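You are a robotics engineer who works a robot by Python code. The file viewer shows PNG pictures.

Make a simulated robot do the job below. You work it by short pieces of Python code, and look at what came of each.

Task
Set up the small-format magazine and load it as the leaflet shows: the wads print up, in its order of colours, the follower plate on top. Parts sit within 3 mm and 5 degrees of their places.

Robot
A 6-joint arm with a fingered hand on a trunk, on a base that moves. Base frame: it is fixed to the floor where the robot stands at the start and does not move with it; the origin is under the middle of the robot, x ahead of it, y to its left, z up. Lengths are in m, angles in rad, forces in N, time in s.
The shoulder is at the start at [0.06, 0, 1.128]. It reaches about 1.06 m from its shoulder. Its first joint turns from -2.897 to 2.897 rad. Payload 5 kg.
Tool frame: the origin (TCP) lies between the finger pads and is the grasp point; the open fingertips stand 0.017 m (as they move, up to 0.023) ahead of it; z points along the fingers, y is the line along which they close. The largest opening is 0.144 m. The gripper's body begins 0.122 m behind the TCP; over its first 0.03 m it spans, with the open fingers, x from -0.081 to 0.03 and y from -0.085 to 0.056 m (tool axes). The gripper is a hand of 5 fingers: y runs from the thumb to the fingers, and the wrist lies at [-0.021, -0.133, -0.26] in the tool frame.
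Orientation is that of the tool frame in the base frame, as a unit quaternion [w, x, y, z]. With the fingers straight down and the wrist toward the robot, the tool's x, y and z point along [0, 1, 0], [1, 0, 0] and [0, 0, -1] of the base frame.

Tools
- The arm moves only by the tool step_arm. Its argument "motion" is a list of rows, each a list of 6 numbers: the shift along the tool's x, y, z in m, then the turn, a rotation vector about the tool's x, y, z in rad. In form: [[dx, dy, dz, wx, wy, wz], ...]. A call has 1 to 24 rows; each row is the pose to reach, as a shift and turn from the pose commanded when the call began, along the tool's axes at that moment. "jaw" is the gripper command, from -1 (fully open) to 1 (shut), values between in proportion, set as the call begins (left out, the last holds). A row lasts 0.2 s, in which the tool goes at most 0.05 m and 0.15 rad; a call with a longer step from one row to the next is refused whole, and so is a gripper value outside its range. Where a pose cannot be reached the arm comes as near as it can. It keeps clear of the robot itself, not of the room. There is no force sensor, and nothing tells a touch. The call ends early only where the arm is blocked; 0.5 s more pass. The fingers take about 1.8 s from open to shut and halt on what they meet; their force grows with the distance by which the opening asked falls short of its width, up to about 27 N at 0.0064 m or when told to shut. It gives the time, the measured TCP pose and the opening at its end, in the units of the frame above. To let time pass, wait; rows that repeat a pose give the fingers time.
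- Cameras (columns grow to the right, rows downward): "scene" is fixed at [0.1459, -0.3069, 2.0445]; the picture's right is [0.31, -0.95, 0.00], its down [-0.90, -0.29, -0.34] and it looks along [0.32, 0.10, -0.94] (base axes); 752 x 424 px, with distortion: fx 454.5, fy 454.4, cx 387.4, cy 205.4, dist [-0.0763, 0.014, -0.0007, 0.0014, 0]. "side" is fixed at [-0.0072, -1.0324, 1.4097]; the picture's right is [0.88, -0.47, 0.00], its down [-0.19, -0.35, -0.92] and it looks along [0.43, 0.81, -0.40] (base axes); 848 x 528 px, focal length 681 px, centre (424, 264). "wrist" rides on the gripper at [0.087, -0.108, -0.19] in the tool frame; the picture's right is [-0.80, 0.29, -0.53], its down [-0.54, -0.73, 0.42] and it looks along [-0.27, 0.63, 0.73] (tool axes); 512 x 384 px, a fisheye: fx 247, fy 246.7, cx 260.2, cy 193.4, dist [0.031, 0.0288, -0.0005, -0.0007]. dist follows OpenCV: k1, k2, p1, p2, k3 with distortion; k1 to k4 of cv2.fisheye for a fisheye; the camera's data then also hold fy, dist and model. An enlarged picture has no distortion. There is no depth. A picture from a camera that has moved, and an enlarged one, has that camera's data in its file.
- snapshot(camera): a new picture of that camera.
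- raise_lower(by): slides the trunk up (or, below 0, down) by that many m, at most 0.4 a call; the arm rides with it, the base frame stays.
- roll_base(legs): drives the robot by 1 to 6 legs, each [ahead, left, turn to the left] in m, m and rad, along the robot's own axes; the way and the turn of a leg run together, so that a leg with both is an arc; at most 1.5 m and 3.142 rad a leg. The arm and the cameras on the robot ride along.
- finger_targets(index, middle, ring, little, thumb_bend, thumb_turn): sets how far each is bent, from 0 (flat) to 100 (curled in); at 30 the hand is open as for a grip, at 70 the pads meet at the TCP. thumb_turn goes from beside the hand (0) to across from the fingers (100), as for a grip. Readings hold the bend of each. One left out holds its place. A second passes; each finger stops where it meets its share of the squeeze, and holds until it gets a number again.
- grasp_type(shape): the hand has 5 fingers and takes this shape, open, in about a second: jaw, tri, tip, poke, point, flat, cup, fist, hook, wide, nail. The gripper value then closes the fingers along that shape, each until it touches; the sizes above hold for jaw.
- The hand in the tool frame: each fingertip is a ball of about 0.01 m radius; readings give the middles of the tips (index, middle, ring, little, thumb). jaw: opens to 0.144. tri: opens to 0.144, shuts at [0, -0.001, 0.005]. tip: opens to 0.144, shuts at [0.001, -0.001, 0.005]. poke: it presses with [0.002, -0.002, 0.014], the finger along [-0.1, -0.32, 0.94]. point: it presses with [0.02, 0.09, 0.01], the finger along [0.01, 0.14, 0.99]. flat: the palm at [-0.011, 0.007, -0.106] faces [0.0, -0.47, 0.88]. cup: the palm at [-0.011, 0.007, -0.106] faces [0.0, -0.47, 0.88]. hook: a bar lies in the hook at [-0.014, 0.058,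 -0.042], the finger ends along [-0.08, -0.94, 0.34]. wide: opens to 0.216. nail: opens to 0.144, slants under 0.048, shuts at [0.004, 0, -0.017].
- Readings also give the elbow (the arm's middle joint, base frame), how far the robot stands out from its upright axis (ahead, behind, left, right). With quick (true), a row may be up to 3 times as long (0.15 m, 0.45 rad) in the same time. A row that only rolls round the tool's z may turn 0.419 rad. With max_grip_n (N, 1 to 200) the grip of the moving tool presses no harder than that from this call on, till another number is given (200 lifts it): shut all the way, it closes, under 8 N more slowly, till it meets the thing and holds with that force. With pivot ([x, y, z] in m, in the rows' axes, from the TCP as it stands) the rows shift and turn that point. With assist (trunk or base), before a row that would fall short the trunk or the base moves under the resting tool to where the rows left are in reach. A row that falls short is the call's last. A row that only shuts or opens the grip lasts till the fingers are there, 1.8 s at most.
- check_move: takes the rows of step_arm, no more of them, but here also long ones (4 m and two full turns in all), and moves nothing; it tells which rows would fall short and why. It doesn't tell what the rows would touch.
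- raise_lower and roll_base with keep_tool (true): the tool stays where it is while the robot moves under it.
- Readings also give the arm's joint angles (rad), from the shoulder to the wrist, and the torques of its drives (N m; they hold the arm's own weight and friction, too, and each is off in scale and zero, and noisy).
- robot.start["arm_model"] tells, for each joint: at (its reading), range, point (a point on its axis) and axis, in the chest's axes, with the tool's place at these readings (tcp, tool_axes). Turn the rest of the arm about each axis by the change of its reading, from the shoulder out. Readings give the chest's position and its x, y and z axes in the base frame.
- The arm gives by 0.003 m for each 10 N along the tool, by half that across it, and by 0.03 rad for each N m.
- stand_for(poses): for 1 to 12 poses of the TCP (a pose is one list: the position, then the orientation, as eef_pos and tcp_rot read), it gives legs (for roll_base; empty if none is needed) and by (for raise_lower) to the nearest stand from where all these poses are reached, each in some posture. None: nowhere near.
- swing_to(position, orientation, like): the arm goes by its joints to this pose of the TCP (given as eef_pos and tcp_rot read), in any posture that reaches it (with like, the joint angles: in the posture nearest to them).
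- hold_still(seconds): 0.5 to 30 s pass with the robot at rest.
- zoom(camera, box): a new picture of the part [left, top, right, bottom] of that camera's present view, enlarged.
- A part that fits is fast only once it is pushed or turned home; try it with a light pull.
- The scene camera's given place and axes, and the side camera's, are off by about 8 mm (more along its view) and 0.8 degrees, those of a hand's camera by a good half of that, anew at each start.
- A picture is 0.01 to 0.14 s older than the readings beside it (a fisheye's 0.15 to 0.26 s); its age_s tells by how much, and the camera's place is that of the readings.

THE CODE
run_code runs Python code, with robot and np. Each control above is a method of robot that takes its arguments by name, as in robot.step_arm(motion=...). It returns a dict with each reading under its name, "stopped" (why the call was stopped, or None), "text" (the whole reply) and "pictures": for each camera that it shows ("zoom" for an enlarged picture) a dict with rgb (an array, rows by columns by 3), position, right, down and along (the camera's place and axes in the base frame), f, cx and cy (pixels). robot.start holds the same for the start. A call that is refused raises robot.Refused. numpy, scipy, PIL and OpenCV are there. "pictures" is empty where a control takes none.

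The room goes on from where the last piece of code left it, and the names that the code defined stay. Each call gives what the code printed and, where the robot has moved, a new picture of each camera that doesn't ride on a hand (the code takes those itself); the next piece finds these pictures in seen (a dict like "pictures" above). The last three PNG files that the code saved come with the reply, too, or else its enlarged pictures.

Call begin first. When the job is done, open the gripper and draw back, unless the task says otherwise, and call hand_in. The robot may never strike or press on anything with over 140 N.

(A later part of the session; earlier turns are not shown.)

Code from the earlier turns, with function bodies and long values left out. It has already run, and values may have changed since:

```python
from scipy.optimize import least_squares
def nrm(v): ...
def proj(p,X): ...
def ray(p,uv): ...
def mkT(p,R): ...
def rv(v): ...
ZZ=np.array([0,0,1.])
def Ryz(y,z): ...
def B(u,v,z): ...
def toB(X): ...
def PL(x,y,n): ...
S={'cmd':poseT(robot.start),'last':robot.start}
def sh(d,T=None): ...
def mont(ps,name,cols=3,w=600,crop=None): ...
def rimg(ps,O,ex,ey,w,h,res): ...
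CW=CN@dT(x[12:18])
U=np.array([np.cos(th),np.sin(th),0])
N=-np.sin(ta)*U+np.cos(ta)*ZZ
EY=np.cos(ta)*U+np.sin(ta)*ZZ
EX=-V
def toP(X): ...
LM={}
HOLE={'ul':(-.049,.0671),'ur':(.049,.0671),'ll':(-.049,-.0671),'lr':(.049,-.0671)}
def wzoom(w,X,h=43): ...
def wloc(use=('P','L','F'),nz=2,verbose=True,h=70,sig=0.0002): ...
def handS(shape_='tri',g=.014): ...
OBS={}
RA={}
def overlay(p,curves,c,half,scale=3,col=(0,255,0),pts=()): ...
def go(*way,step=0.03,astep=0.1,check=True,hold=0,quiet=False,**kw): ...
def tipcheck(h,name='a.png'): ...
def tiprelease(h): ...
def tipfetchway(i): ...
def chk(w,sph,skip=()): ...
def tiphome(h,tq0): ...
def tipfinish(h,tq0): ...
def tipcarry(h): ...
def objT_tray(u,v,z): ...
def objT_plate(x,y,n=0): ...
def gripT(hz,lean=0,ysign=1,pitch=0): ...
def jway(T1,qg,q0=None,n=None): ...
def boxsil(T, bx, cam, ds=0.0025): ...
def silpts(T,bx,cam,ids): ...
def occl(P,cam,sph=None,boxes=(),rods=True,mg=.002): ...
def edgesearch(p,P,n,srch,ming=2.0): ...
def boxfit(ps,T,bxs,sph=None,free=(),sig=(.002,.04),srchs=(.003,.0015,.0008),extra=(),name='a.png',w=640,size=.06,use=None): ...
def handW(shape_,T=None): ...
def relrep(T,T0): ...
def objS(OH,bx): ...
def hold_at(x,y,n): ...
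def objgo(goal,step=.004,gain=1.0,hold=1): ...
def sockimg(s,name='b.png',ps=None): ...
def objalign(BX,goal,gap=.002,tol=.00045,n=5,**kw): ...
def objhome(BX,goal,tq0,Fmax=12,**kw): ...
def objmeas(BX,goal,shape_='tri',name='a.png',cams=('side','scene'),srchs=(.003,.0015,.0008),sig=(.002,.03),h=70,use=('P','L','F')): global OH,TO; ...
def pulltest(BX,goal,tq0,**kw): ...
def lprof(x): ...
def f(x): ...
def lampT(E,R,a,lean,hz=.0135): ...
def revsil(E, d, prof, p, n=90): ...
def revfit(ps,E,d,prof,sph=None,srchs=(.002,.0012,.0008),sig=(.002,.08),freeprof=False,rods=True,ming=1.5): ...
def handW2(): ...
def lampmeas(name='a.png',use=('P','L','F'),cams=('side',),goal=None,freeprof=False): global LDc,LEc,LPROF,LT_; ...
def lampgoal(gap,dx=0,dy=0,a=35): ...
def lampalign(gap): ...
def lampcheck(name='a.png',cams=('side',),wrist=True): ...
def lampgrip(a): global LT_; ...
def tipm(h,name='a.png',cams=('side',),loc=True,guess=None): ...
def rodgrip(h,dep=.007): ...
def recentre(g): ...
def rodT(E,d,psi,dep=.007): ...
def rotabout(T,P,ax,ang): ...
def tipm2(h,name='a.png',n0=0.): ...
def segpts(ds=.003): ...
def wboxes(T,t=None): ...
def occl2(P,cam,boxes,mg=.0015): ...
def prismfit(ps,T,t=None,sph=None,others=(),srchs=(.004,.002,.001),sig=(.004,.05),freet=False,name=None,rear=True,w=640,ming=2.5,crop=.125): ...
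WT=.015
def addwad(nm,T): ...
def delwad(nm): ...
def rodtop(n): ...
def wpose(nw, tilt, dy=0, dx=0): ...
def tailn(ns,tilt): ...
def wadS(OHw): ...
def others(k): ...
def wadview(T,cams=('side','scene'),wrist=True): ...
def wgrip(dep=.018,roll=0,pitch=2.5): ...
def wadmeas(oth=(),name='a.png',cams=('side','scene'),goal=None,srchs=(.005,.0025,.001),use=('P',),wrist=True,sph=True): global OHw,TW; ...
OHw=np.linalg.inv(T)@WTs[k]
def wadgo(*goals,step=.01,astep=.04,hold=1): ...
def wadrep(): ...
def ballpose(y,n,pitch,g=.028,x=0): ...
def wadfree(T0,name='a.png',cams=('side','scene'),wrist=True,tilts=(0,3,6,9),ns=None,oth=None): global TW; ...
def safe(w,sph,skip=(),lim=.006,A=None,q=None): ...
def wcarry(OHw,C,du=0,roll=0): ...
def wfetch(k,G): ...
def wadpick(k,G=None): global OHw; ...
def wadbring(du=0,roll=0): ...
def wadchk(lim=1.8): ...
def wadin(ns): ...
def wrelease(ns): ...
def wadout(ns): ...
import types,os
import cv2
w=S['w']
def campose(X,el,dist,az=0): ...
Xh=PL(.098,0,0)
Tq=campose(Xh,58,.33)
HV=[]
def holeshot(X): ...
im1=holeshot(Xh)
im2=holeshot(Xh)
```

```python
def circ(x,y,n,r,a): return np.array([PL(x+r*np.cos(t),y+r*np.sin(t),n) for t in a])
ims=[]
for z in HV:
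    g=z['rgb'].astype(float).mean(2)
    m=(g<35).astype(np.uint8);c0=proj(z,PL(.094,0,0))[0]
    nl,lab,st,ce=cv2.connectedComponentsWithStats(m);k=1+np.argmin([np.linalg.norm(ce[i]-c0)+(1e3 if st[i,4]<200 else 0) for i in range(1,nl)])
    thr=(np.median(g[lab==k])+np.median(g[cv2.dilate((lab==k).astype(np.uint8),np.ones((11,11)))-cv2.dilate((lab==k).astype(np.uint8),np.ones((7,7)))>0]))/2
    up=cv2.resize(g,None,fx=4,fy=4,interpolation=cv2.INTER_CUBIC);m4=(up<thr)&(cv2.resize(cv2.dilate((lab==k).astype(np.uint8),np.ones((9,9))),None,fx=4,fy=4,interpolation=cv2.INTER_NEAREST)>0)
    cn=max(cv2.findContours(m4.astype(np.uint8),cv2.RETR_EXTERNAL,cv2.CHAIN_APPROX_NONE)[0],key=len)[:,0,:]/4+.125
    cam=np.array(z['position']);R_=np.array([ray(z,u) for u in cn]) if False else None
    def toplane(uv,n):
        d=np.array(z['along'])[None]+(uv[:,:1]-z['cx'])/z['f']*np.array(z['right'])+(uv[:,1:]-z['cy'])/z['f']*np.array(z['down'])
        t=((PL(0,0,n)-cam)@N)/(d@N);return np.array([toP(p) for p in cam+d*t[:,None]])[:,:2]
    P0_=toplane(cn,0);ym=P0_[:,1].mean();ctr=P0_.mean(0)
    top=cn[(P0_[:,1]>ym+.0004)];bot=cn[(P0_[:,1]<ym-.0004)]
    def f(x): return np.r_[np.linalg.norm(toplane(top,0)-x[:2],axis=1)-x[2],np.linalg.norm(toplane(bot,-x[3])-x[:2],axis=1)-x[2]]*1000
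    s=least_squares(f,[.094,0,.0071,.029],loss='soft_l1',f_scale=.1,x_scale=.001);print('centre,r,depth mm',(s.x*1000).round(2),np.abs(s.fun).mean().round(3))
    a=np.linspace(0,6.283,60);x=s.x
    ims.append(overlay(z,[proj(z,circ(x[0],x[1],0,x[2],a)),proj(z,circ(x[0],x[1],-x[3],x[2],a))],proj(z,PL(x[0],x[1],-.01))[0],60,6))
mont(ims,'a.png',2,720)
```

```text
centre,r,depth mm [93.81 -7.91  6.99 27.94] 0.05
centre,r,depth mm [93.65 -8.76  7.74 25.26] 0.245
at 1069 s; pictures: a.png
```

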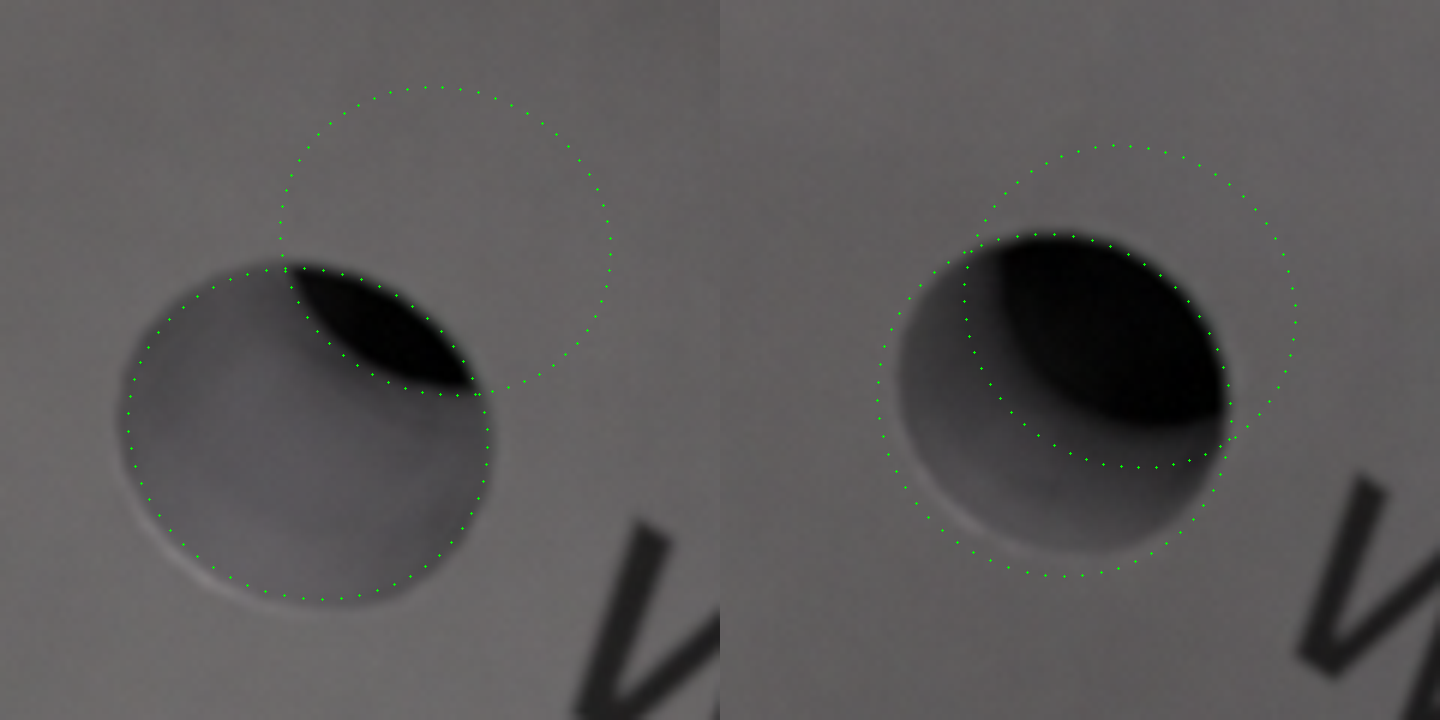

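```python
SAG=[.0047]
def rodtop(n): return -.0671+.00685-.0003-(SAG[0]-.0003)/.145*max(n,0)
def sagmeas():
    ys=[]
    for h in ('ll','lr'):
        E0,d0=RA[h];d=nrm(N-EY*(SAG[0]-.0003)/.145);E,d=tipm(h,None,guess=(PL(HOLE[h][0],HOLE[h][1]-SAG[0],.1452),d));ys.append(HOLE[h][1]-toP(E)[1])
    SAG[0]=float(np.mean(ys))
wadpick('A')
print(safe(wcarry(OHw,S['cmd'],0,0),np.r_[handS('tri',.015),wadS(OHw)],('table',))[0])
```

```text
reach True 28 28 q2min -0.18 q4min 1.71 q6 0.90..1.27 [('wadE0', 60.6, 27), ('wadC0', 61.0, 0), ('lampP', 71.0, 0)]
wloc n=6 res=0.05 true B [ 0.4599 -0.3264  1.0823] true-cmd mm [-1.3 -0.7  1. ] deg [ 0.09  0.04 -0.18]
in rack mm [-0.07 -0.14  0.02] deg [ 0.06 -0.03 -0.15] 0.09 [(0, 177), (1, 130)]
wad change mm [ 0.38 -0.55 -0.95] deg [-0.87 -0.82 -0.25] res 0.09 [(0, 181), (1, 160)] | pinch at [-0.9 79.1 10.3] rot vs plan [-0.9 -1.1 -0.2] 0.0093
   to goal mm [ 0.97 11.88 -1.77] deg [-1.01 -0.81 -0.25]
wad change mm [-0.22  0.22 -0.95] deg [ 0.96 -0.32 -0.2 ] res 0.08 [(0, 204), (1, 186)] | pinch at [-0.9 79.1  9.9] rot vs plan [ 0.1 -1.5 -0.3] 0.0092
   to goal mm [ 1.06 51.47 -1.91] deg [-0.38 -1.16 -0.14]
reach True 32 32 q2min -0.32 q4min 1.60 q6 1.04..1.42 [('Tlr', 15.4, 31), ('Tll', 15.4, 31), ('wadE2', 30.6, 0)]
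True
at 1082 s; pictures: scene, side, b.png
```

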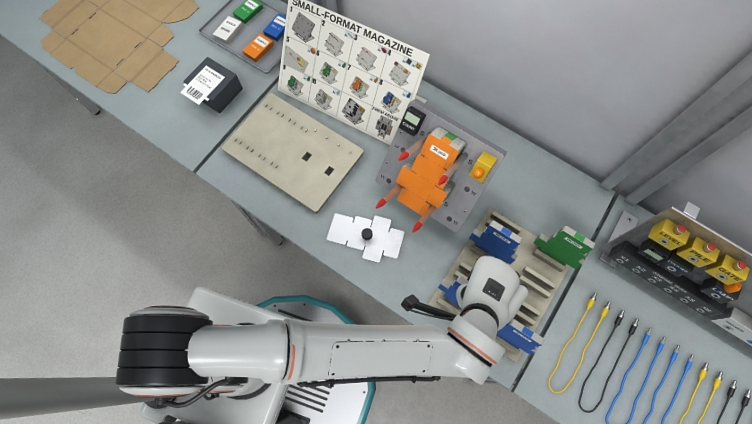

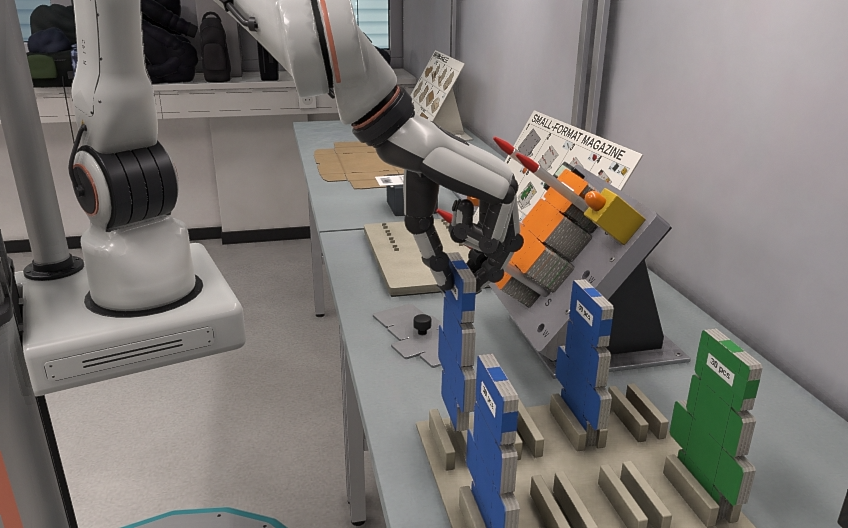

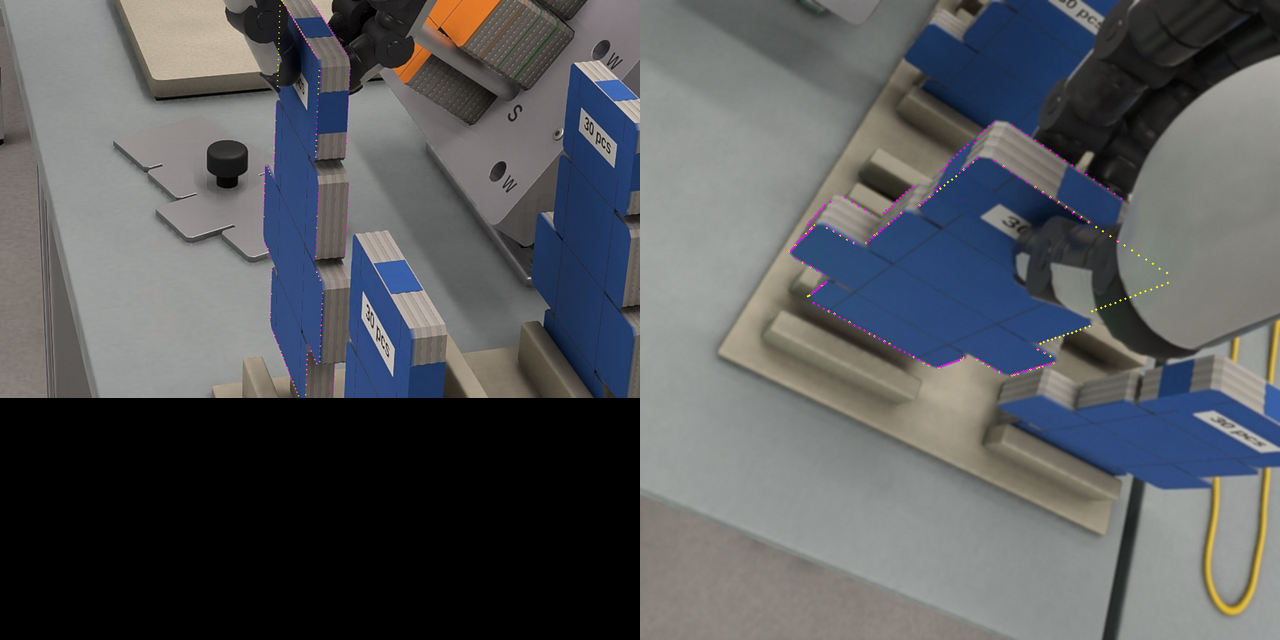

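```python
wadbring(0,0);ns=.060;wadin(ns)
```

```text
reach True 32 32 q2min -0.32 q4min 1.60 q6 1.04..1.42 [('Tlr', 15.4, 31), ('Tll', 15.4, 31), ('wadE2', 30.6, 0)]
wad change mm [ 1.65  0.66 -1.98] deg [ 1.66 -0.35  0.75] res 0.10 [(0, 228), (1, 190), (2, 181)] | pinch at [-1.5 78.8  9.6] rot vs plan [ 1.7 -1.8  0.4] 0.0098
   tail x,n [  4.1 181.3] top x,n [  0.6 260.8] wing gap L/R 6.0 7.4 wing n 211.6 212.8 tilt 23.4
wad change mm [ 0.31 -0.3  -0.87] deg [ 0.1   0.62 -0.01] res 0.11 [(0, 214), (1, 182), (2, 174)] | pinch at [-1.9 79.1 10.3] rot vs plan [ 1.8 -1.2  0.4] 0.0099
   tail x,n [ -0.1 155.7] top x,n [ -0.4 231.7] wing gap L/R 4.6 5.1 wing n 186.3 185.5 tilt 22.3
wad change mm [-0.14  0.42  0.4 ] deg [0.23 0.02 0.03] res 0.10 [(0, 201), (1, 160), (2, 157)] | pinch at [-1.7 78.7  9.6] rot vs plan [ 2.  -1.2  0.5] 0.0099
   tail x,n [ 1.3 92.9] top x,n [  1.4 169.2] wing gap L/R 4.2 4.3 wing n 123.4 123.1 tilt 22.4
wad change mm [ 0.28  0.02 -0.26] deg [ 0.16  0.1  -0.06] res 0.09 [(0, 194), (1, 170), (2, 119)] | pinch at [-2.1 78.7  9.6] rot vs plan [ 2.2 -1.1  0.4] 0.0099
   tail x,n [-2.2 67. ] top x,n [ -1.5 136. ] wing gap L/R 3.0 2.8 wing n 96.2 95.7 tilt 20.1
wad change mm [ 0.98 -0.64 -0.81] deg [0.94 0.9  0.63] res 0.09 [(0, 192), (1, 163), (2, 112)] | pinch at [-2.4 79.5  9.1] rot vs plan [ 3.1 -0.2  1.1] 0.0085
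   tail x,n [ 1.8 60.4] top x,n [ -0.3 120.8] wing gap L/R 0.2 1.7 wing n 88.4 87.0 tilt 17.6
at 1099 s; pictures: scene, side, a.png, b.png
```

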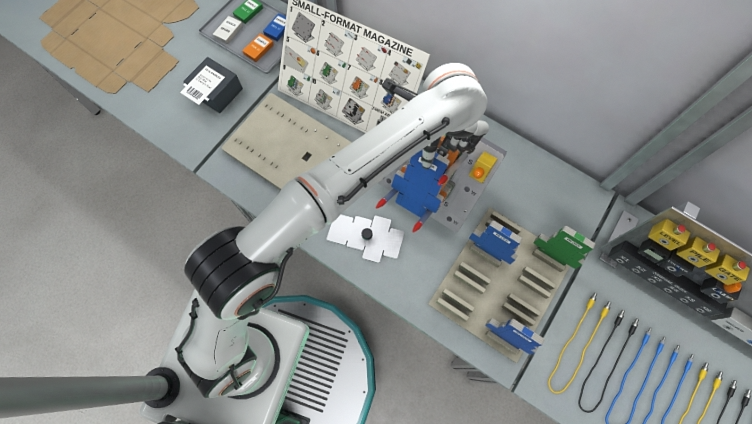

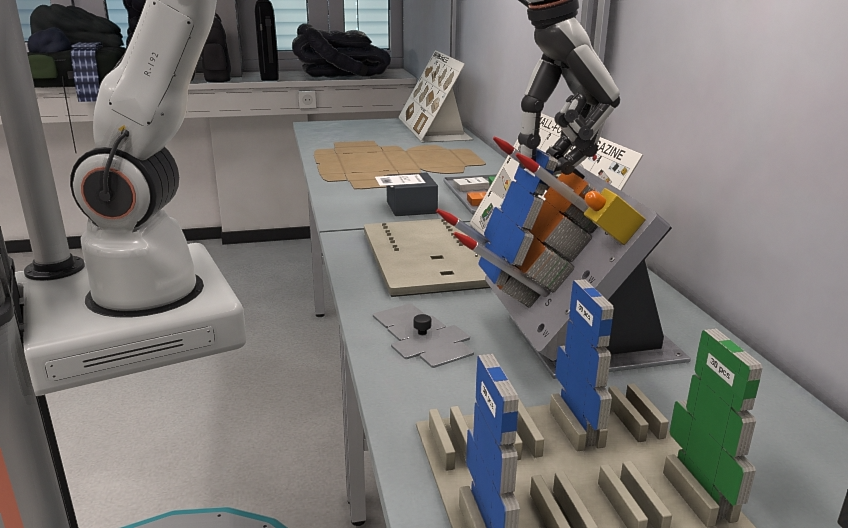

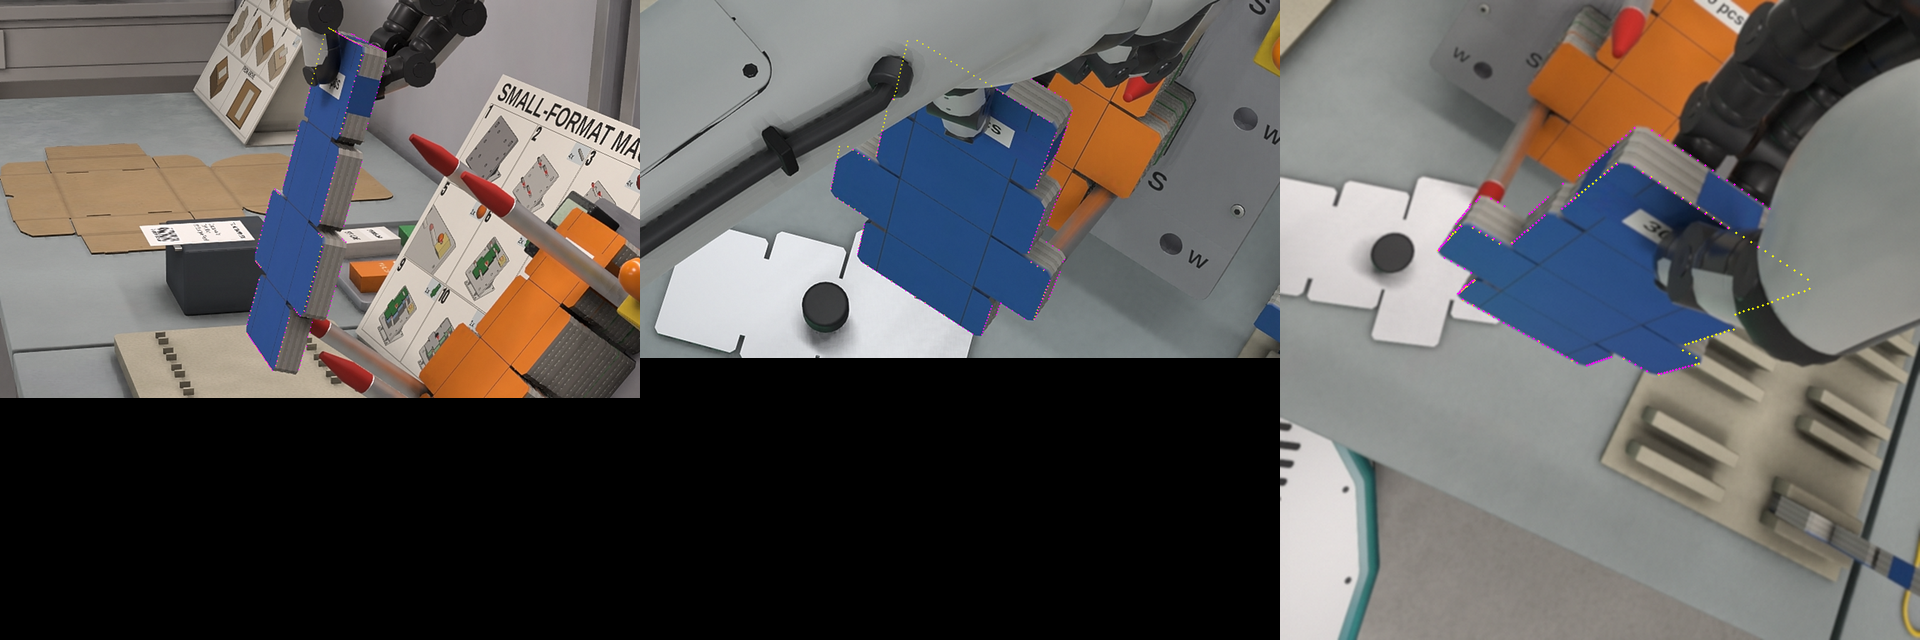

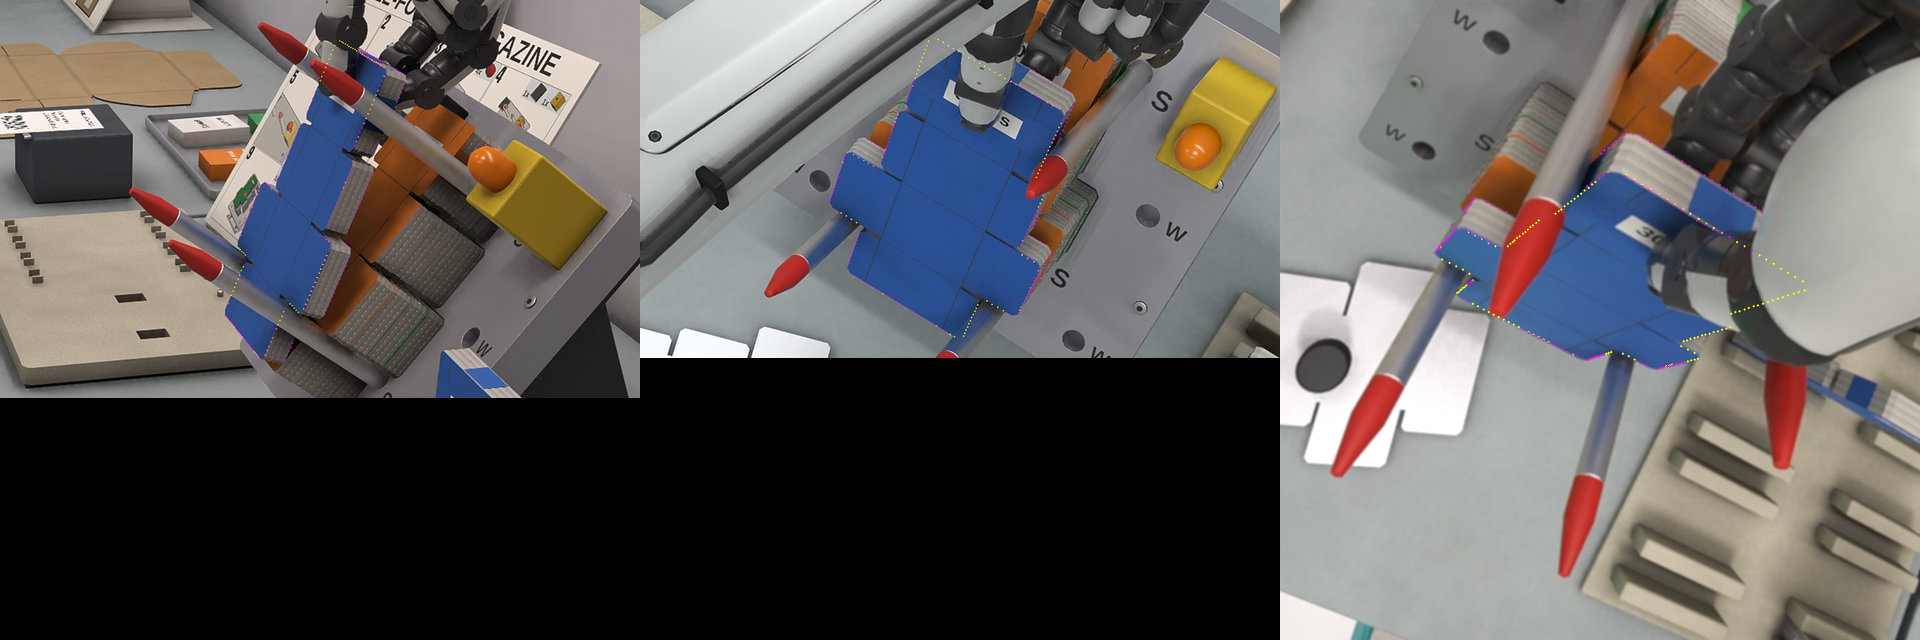

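```python
def wadtrim(ns,n=2,tol=.7,tl=17):
    for i in range(n):
        P=lambda x,y,z:toP(TW[:3,3]+TW[:3,:3]@np.array([x,y,z]))*1000
        if abs(P(0,-.1033,0)[0])<tol and abs(P(0,.097,0)[0])<tol+.2 and i>=0 and abs(P(0,-.0602,WT)[1]-1000*rodtop(P(0,-.0602,WT)[2]/1000)-.4)<.8: break
        wadgo(wpose(tailn(ns,tl)+.0012,tl,.0005,.0),step=.001,astep=.02);wadmeas(others(None),None,srchs=(.002,.001));wadrep();wadchk()
wadtrim(ns)
wadout(ns);sagmeas()
```

```text
wad change mm [ 0.04  0.23 -0.5 ] deg [ 0.55  0.15 -0.04] res 0.10 [(0, 190), (1, 164), (2, 112)] | pinch at [-2.5 79.4  8.8] rot vs plan [ 3.7 -0.   1. ] 0.0085
   tail x,n [ 1.7 59.9] top x,n [  0.2 120.3] wing gap L/R 0.2 0.9 wing n 87.2 87.2 tilt 17.5
wad change mm [0.14 0.12 0.14] deg [0.1  0.17 0.11] res 0.10 [(0, 190), (1, 162), (2, 108)] | pinch at [-2.5 79.3  8.6] rot vs plan [3.8 0.1 1.1] 0.0085
   tail x,n [-0.  59.8] top x,n [  0.1 119.2] wing gap L/R 0.9 0.8 wing n 86.9 86.9 tilt 17.3
reach True 15 15 q2min 0.08 q4min 1.36 q6 0.70..1.37 [('stk30', 3.5, 8), ('stk20', 17.1, 9), ('Rul', 19.6, 0)]
res 0.12 [(0, 169), (1, 171), (2, 144)]
   tail x,n [-0.8 59.7] top x,n [-0.4 60.4] wing gap L/R 0.5 0.3 wing n 74.9 74.9 tilt 0.2
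==> wad 5 mm [-0.63 -2.2   0.07] deg [ 0.18 -0.03 -0.12]
ll tip base plate xyz [-0.53 -4.74  0.29] tilt [ 0.8 -1.1] [161, 159] 0.107
lr tip base plate xyz [ 0.47 -4.9  -0.09] tilt [ 0.8 -0.8] [161, 161] 0.174
at 1111 s; pictures: scene, side, a.png
```

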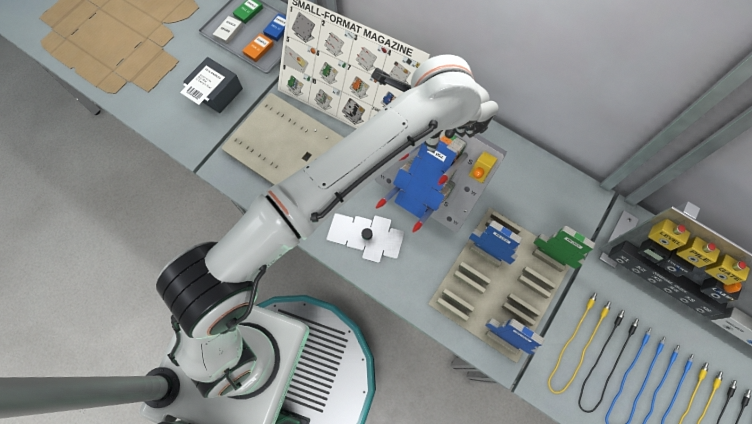

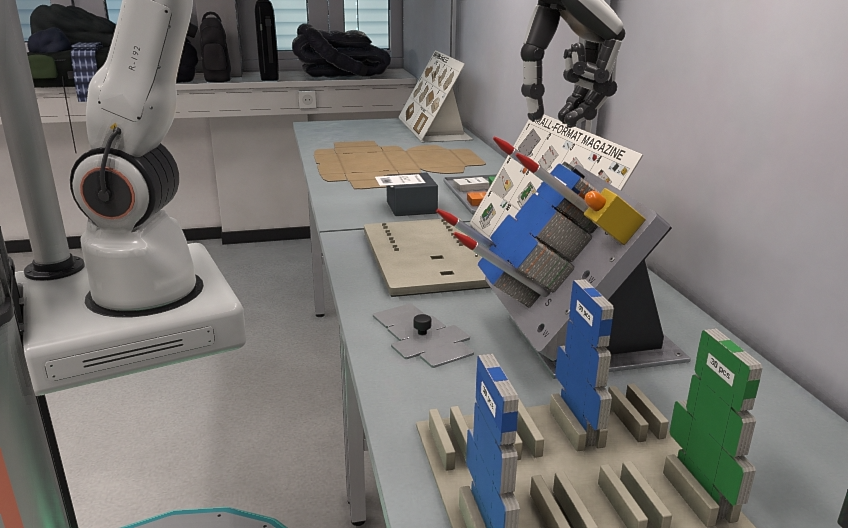

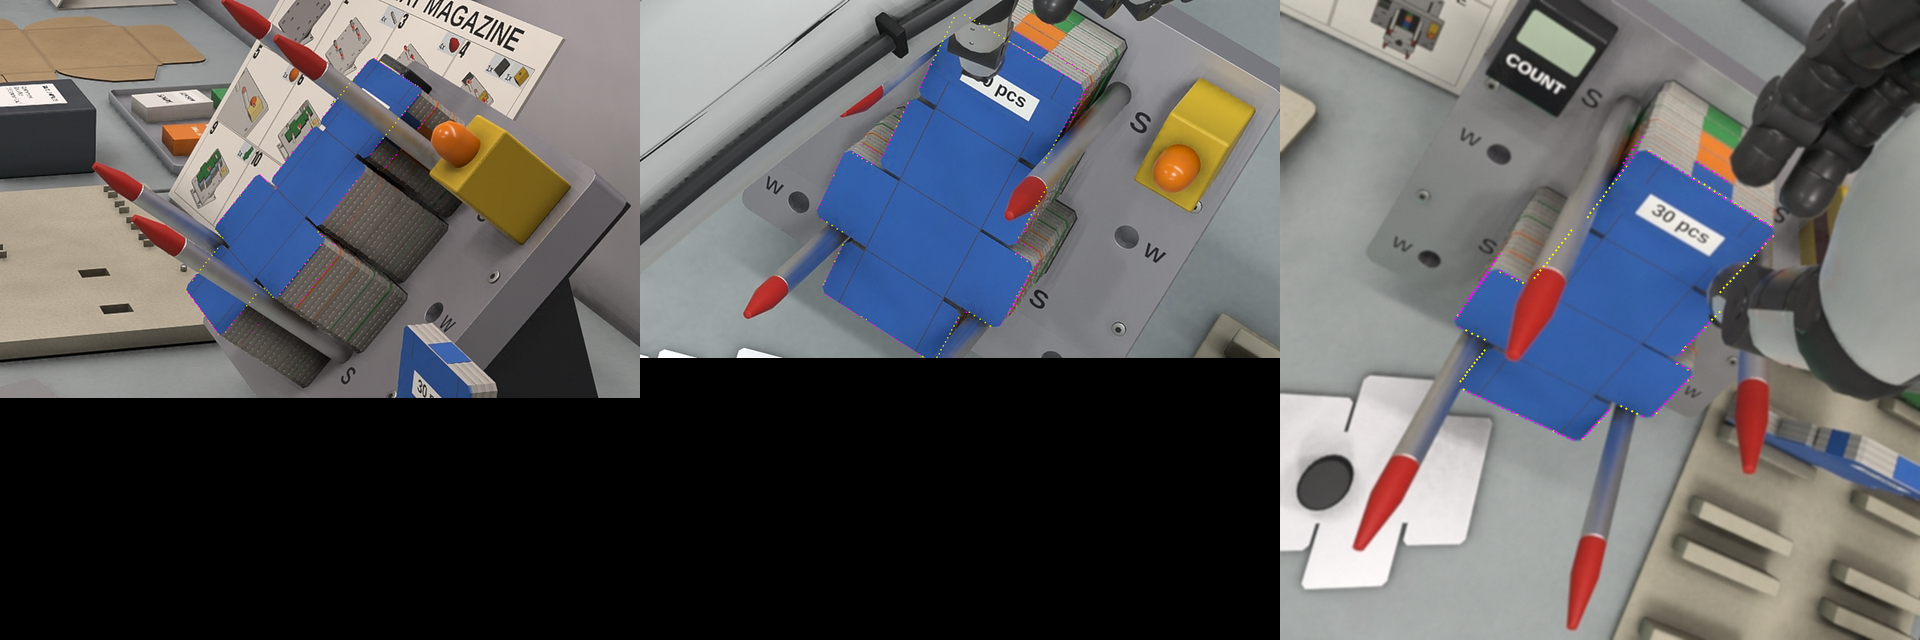

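```python
def wadin(ns):
    wadgo(wpose(.187,22,.005));wadmeas(others(None),None);wadrep();wadchk()
    n1=tailn(ns,20)+.008
    if n1<.135: wadgo(wpose((.187+n1)/2-.005,21,.004,.0002),step=.008);wadmeas(others(None),None,srchs=(.003,.0015,.001));wadrep();wadchk()
    wadgo(wpose(n1,20,.003),step=.008);wadmeas(others(None),None,srchs=(.003,.0015,.001));wadrep();wadchk()
    wadgo(wpose(tailn(ns,17)+.002,17,.0008,.0),step=.003,astep=.02);wadmeas(others(None),'b.png',srchs=(.003,.0015,.001));wadrep();wadchk()
wadpick('E')
print(safe(wcarry(OHw,S['cmd'],0,0),np.r_[handS('tri',.015),wadS(OHw)],('table',))[0])
```

```text
reach True 43 43 q2min -0.15 q4min 1.23 q6 1.11..1.42 [('Tur', 42.1, 9), ('Rur', 56.6, 8), ('Tul', 70.7, 0)]
wloc n=3 res=0.06 true B [ 0.4603 -0.4751  1.0825] true-cmd mm [-1.  -1.5  1.2] deg [ 0.1  -0.11  0.28]
in rack mm [0.28 0.3  0.12] deg [ 0.14  0.06 -0.12] 0.1 [(0, 158), (1, 150)]
wad change mm [-1.48 -0.36 -2.21] deg [-0.78 -0.68 -1.29] res 0.09 [(0, 164), (1, 168)] | pinch at [-0.6 78.8 11.1] rot vs plan [-0.4 -1.  -1.4] 0.009
   to goal mm [-2.39 12.11 -1.18] deg [-0.77 -0.75 -1.33]
wad change mm [0.58 0.33 0.27] deg [ 0.3  -0.99  0.3 ] res 0.09 [(0, 174), (1, 180)] | pinch at [-0.6 78.5 10.4] rot vs plan [-0.1 -2.  -1.1] 0.0091
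   to goal mm [-1.51 51.67 -1.86] deg [-0.49 -1.73 -1.06]
reach True 42 42 q2min -0.32 q4min 1.11 q6 1.24..1.61 [('Tll', 15.4, 41), ('Tlr', 15.4, 41), ('Rlr', 36.7, 41)]
True
at 1126 s; pictures: scene, side, b.png
```

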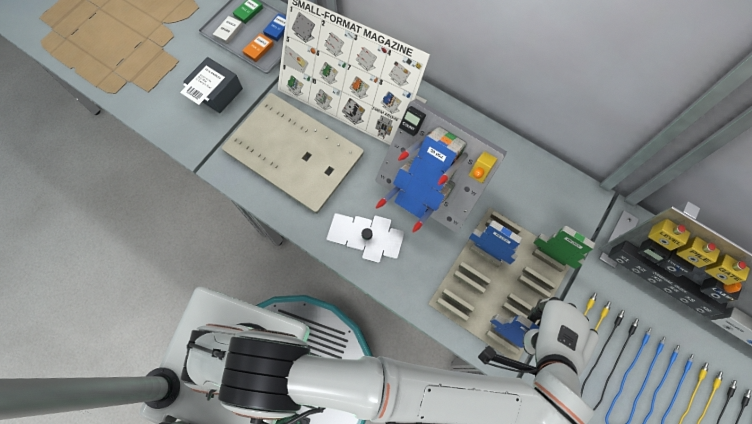

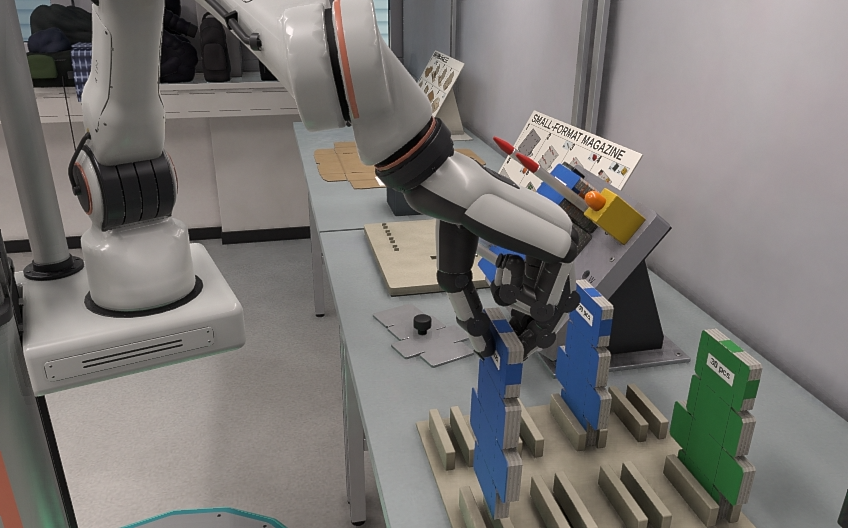

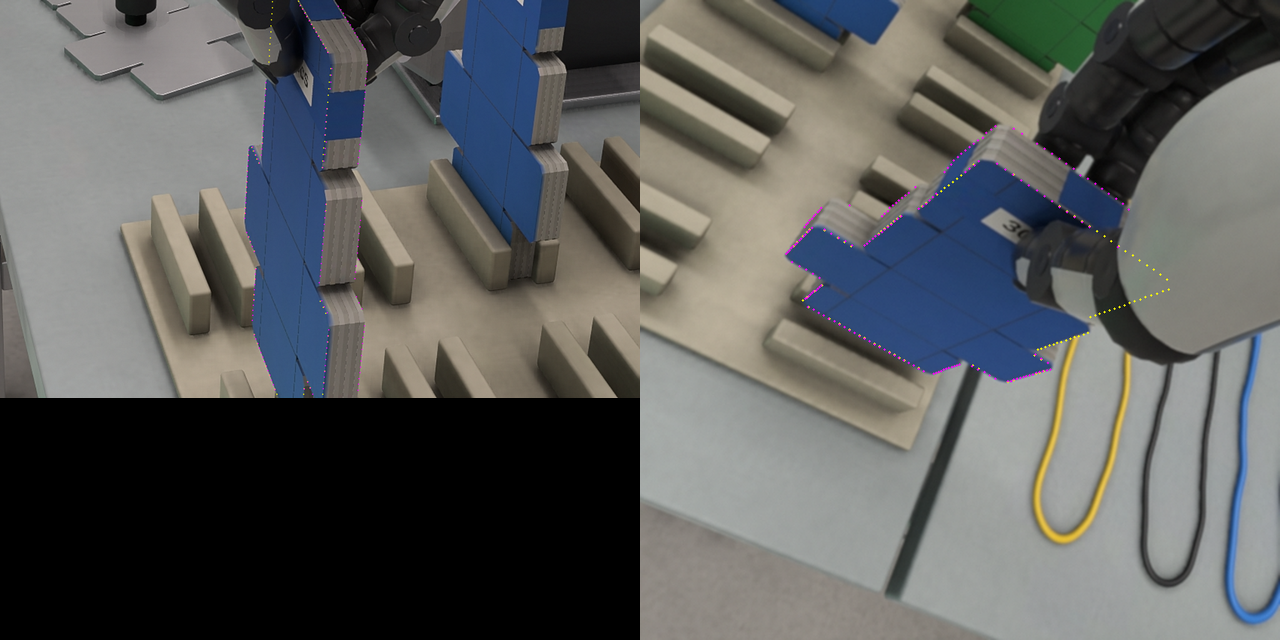

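```python
wadbring(0,0);ns=.075;wadin(ns);wadtrim(ns)
```

```text
reach True 42 42 q2min -0.32 q4min 1.11 q6 1.24..1.61 [('Tll', 15.4, 41), ('Tlr', 15.4, 41), ('Rlr', 36.7, 41)]
wad change mm [ 3.59  0.26 -4.81] deg [ 3.52 -1.23  1.99] res 0.09 [(0, 197), (1, 156), (2, 155)] | pinch at [-1.1 79.1 10.5] rot vs plan [ 3.4 -3.2  1. ] 0.0085
   tail x,n [  5.6 173. ] top x,n [ -1.6 259. ] wing gap L/R 7.3 9.7 wing n 203.3 206.7 tilt 25.4
wad change mm [ 0.32  0.56 -0.36] deg [0.33 0.09 0.09] res 0.09 [(0, 219), (1, 180), (2, 172)] | pinch at [-1.4 78.6 10.4] rot vs plan [ 3.7 -3.1  1.1] 0.0085
   tail x,n [  1.5 158.1] top x,n [  1.1 233.5] wing gap L/R 4.7 5.0 wing n 188.4 188.0 tilt 22.1
wad change mm [ 0.11 -0.27 -0.2 ] deg [ 0.03  0.68 -0.04] res 0.10 [(0, 205), (1, 166), (2, 162)] | pinch at [-1.6 78.9 10.5] rot vs plan [ 3.7 -2.5  1.1] 0.0085
   tail x,n [  0.8 113.7] top x,n [  0.6 186.6] wing gap L/R 3.4 3.8 wing n 143.8 142.9 tilt 21.3
wad change mm [-0.02  0.14  0.14] deg [ 0.16  0.03 -0.03] res 0.10 [(0, 192), (1, 163), (2, 126)] | pinch at [-1.7 78.8 10.2] rot vs plan [ 3.9 -2.4  1. ] 0.0085
   tail x,n [ 0.2 82.4] top x,n [ -0.6 150.9] wing gap L/R 2.6 3.0 wing n 111.2 111.3 tilt 20.0
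wad change mm [-1.5   0.29 -0.58] deg [ 0.72  2.17 -0.71] res 0.08 [(0, 189), (1, 165), (2, 119)] | pinch at [-1.5 78.6  9.7] rot vs plan [ 4.6 -0.2  0.4] 0.0086
   tail x,n [-2.8 76.5] top x,n [ -0.  136.9] wing gap L/R 1.0 0.7 wing n 105.9 101.8 tilt 17.5
Traceback (most recent call last):
  File "code210", line 1, in <module>
    wadbring(0,0);ns=.075;wadin(ns);wadtrim(ns)
                          ~~~~~^^^^
  File "code209", line 6, in wadin
    wadgo(wpose(tailn(ns,17)+.002,17,.0008,.0),step=.003,astep=.02);wadmeas(others(None),'b.png',srchs=(.003,.0015,.001));wadrep();wadchk()
                                                                                                                                   ~~~~~~^^
  File "code188", line 3, in wadchk
    assert abs(P(0,-.1033,0)[0])<lim+1 and abs(P(0,.097,0)[0])<lim+1.5,'off centre'
           ^^^^^^^^^^^^^^^^^^^^^^^^^^^^^^^^^^^^^^^^^^^^^^^^^^^^^^^^^^^
AssertionError: off centre
at 1144 s; pictures: scene, side, a.png, b.png
```

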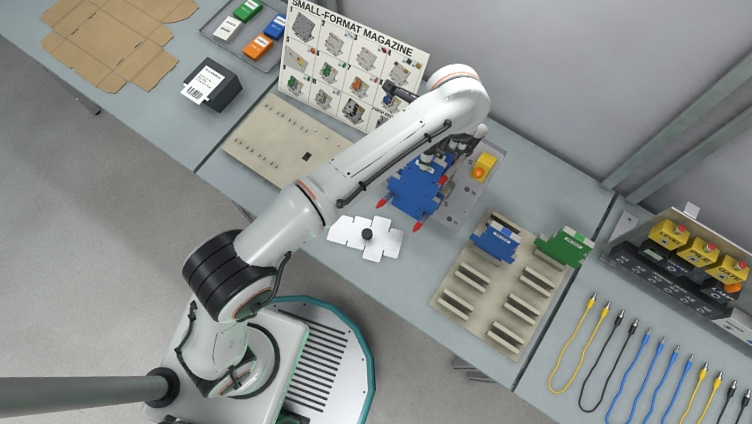

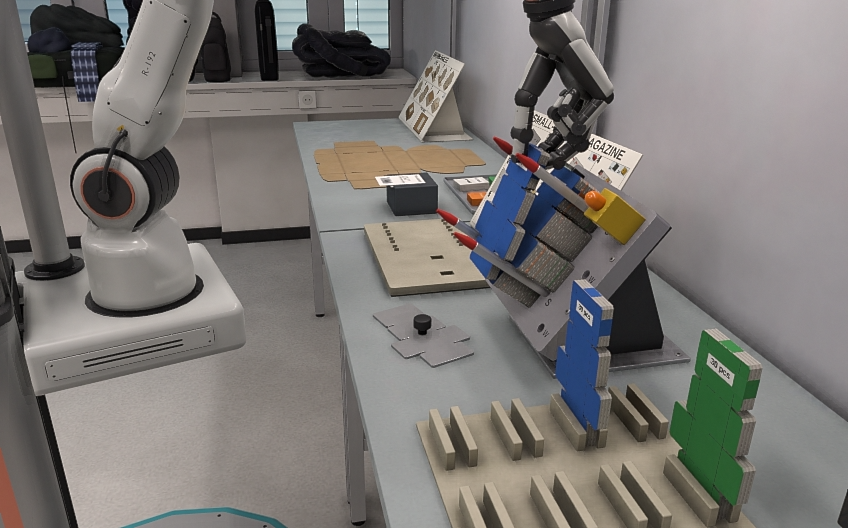

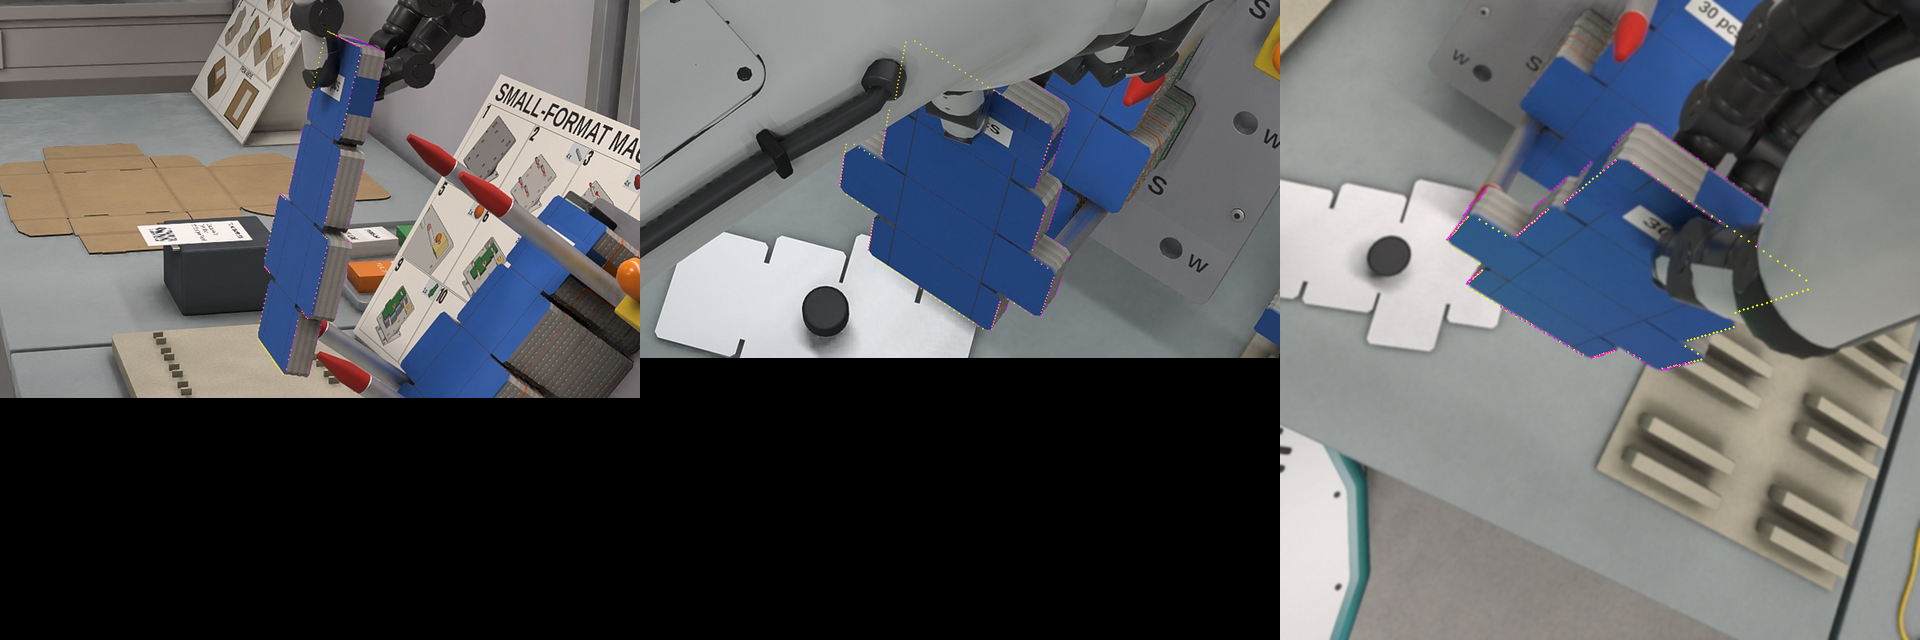

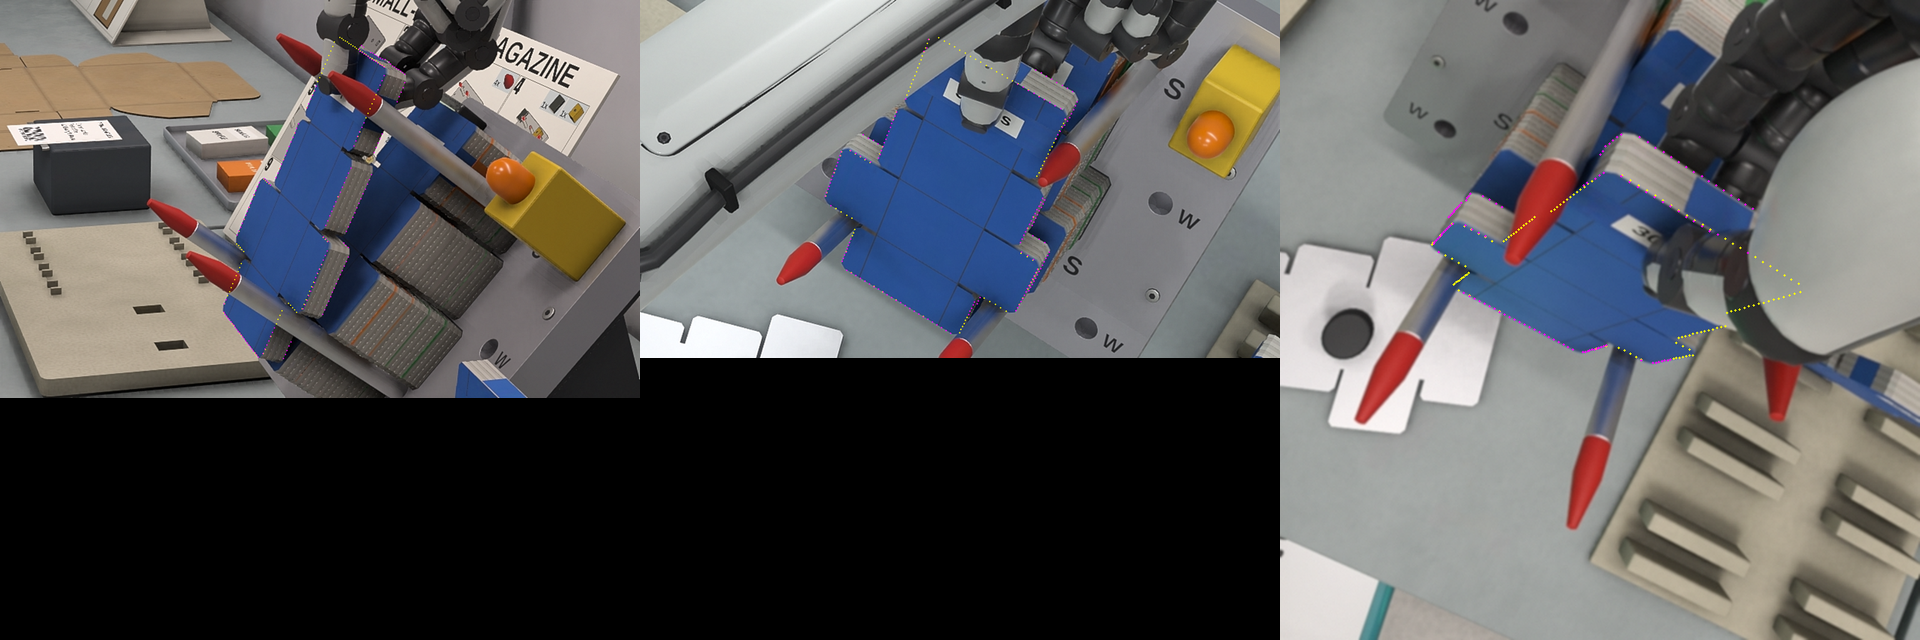

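```python
wadtrim(ns,3)
```

```text
wad change mm [-0.43 -0.02  0.19] deg [-0.1  -0.54 -0.43] res 0.07 [(0, 187), (1, 173), (2, 123)] | pinch at [-1.6 78.6  9.7] rot vs plan [ 4.5 -0.8 -0. ] 0.0088
   tail x,n [-2.3 75. ] top x,n [  0.1 133.7] wing gap L/R 1.9 0.6 wing n 101.7 102.2 tilt 17.0
wad change mm [ 0.81  0.02 -0.78] deg [ 0.55 -0.2   0.42] res 0.10 [(0, 183), (1, 167), (2, 124)] | pinch at [-1.8 78.7  9.7] rot vs plan [ 5.  -1.   0.4] 0.0089
   tail x,n [ 1.9 75.4] top x,n [ -0.3 135.4] wing gap L/R 0.7 1.5 wing n 102.0 103.2 tilt 17.4
wad change mm [-0.1   0.12 -0.18] deg [ 0.26 -0.08  0.09] res 0.09 [(0, 192), (1, 167), (2, 121)] | pinch at [-1.6 78.6  9.5] rot vs plan [ 5.3 -1.1  0.5] 0.0089
   tail x,n [ 0.2 75.6] top x,n [  0.2 134.8] wing gap L/R 0.7 0.8 wing n 102.9 102.5 tilt 17.2
at 1148 s; pictures: scene, side, 2728_zoom.png, 2729_zoom.png, 2730_zoom.png
```

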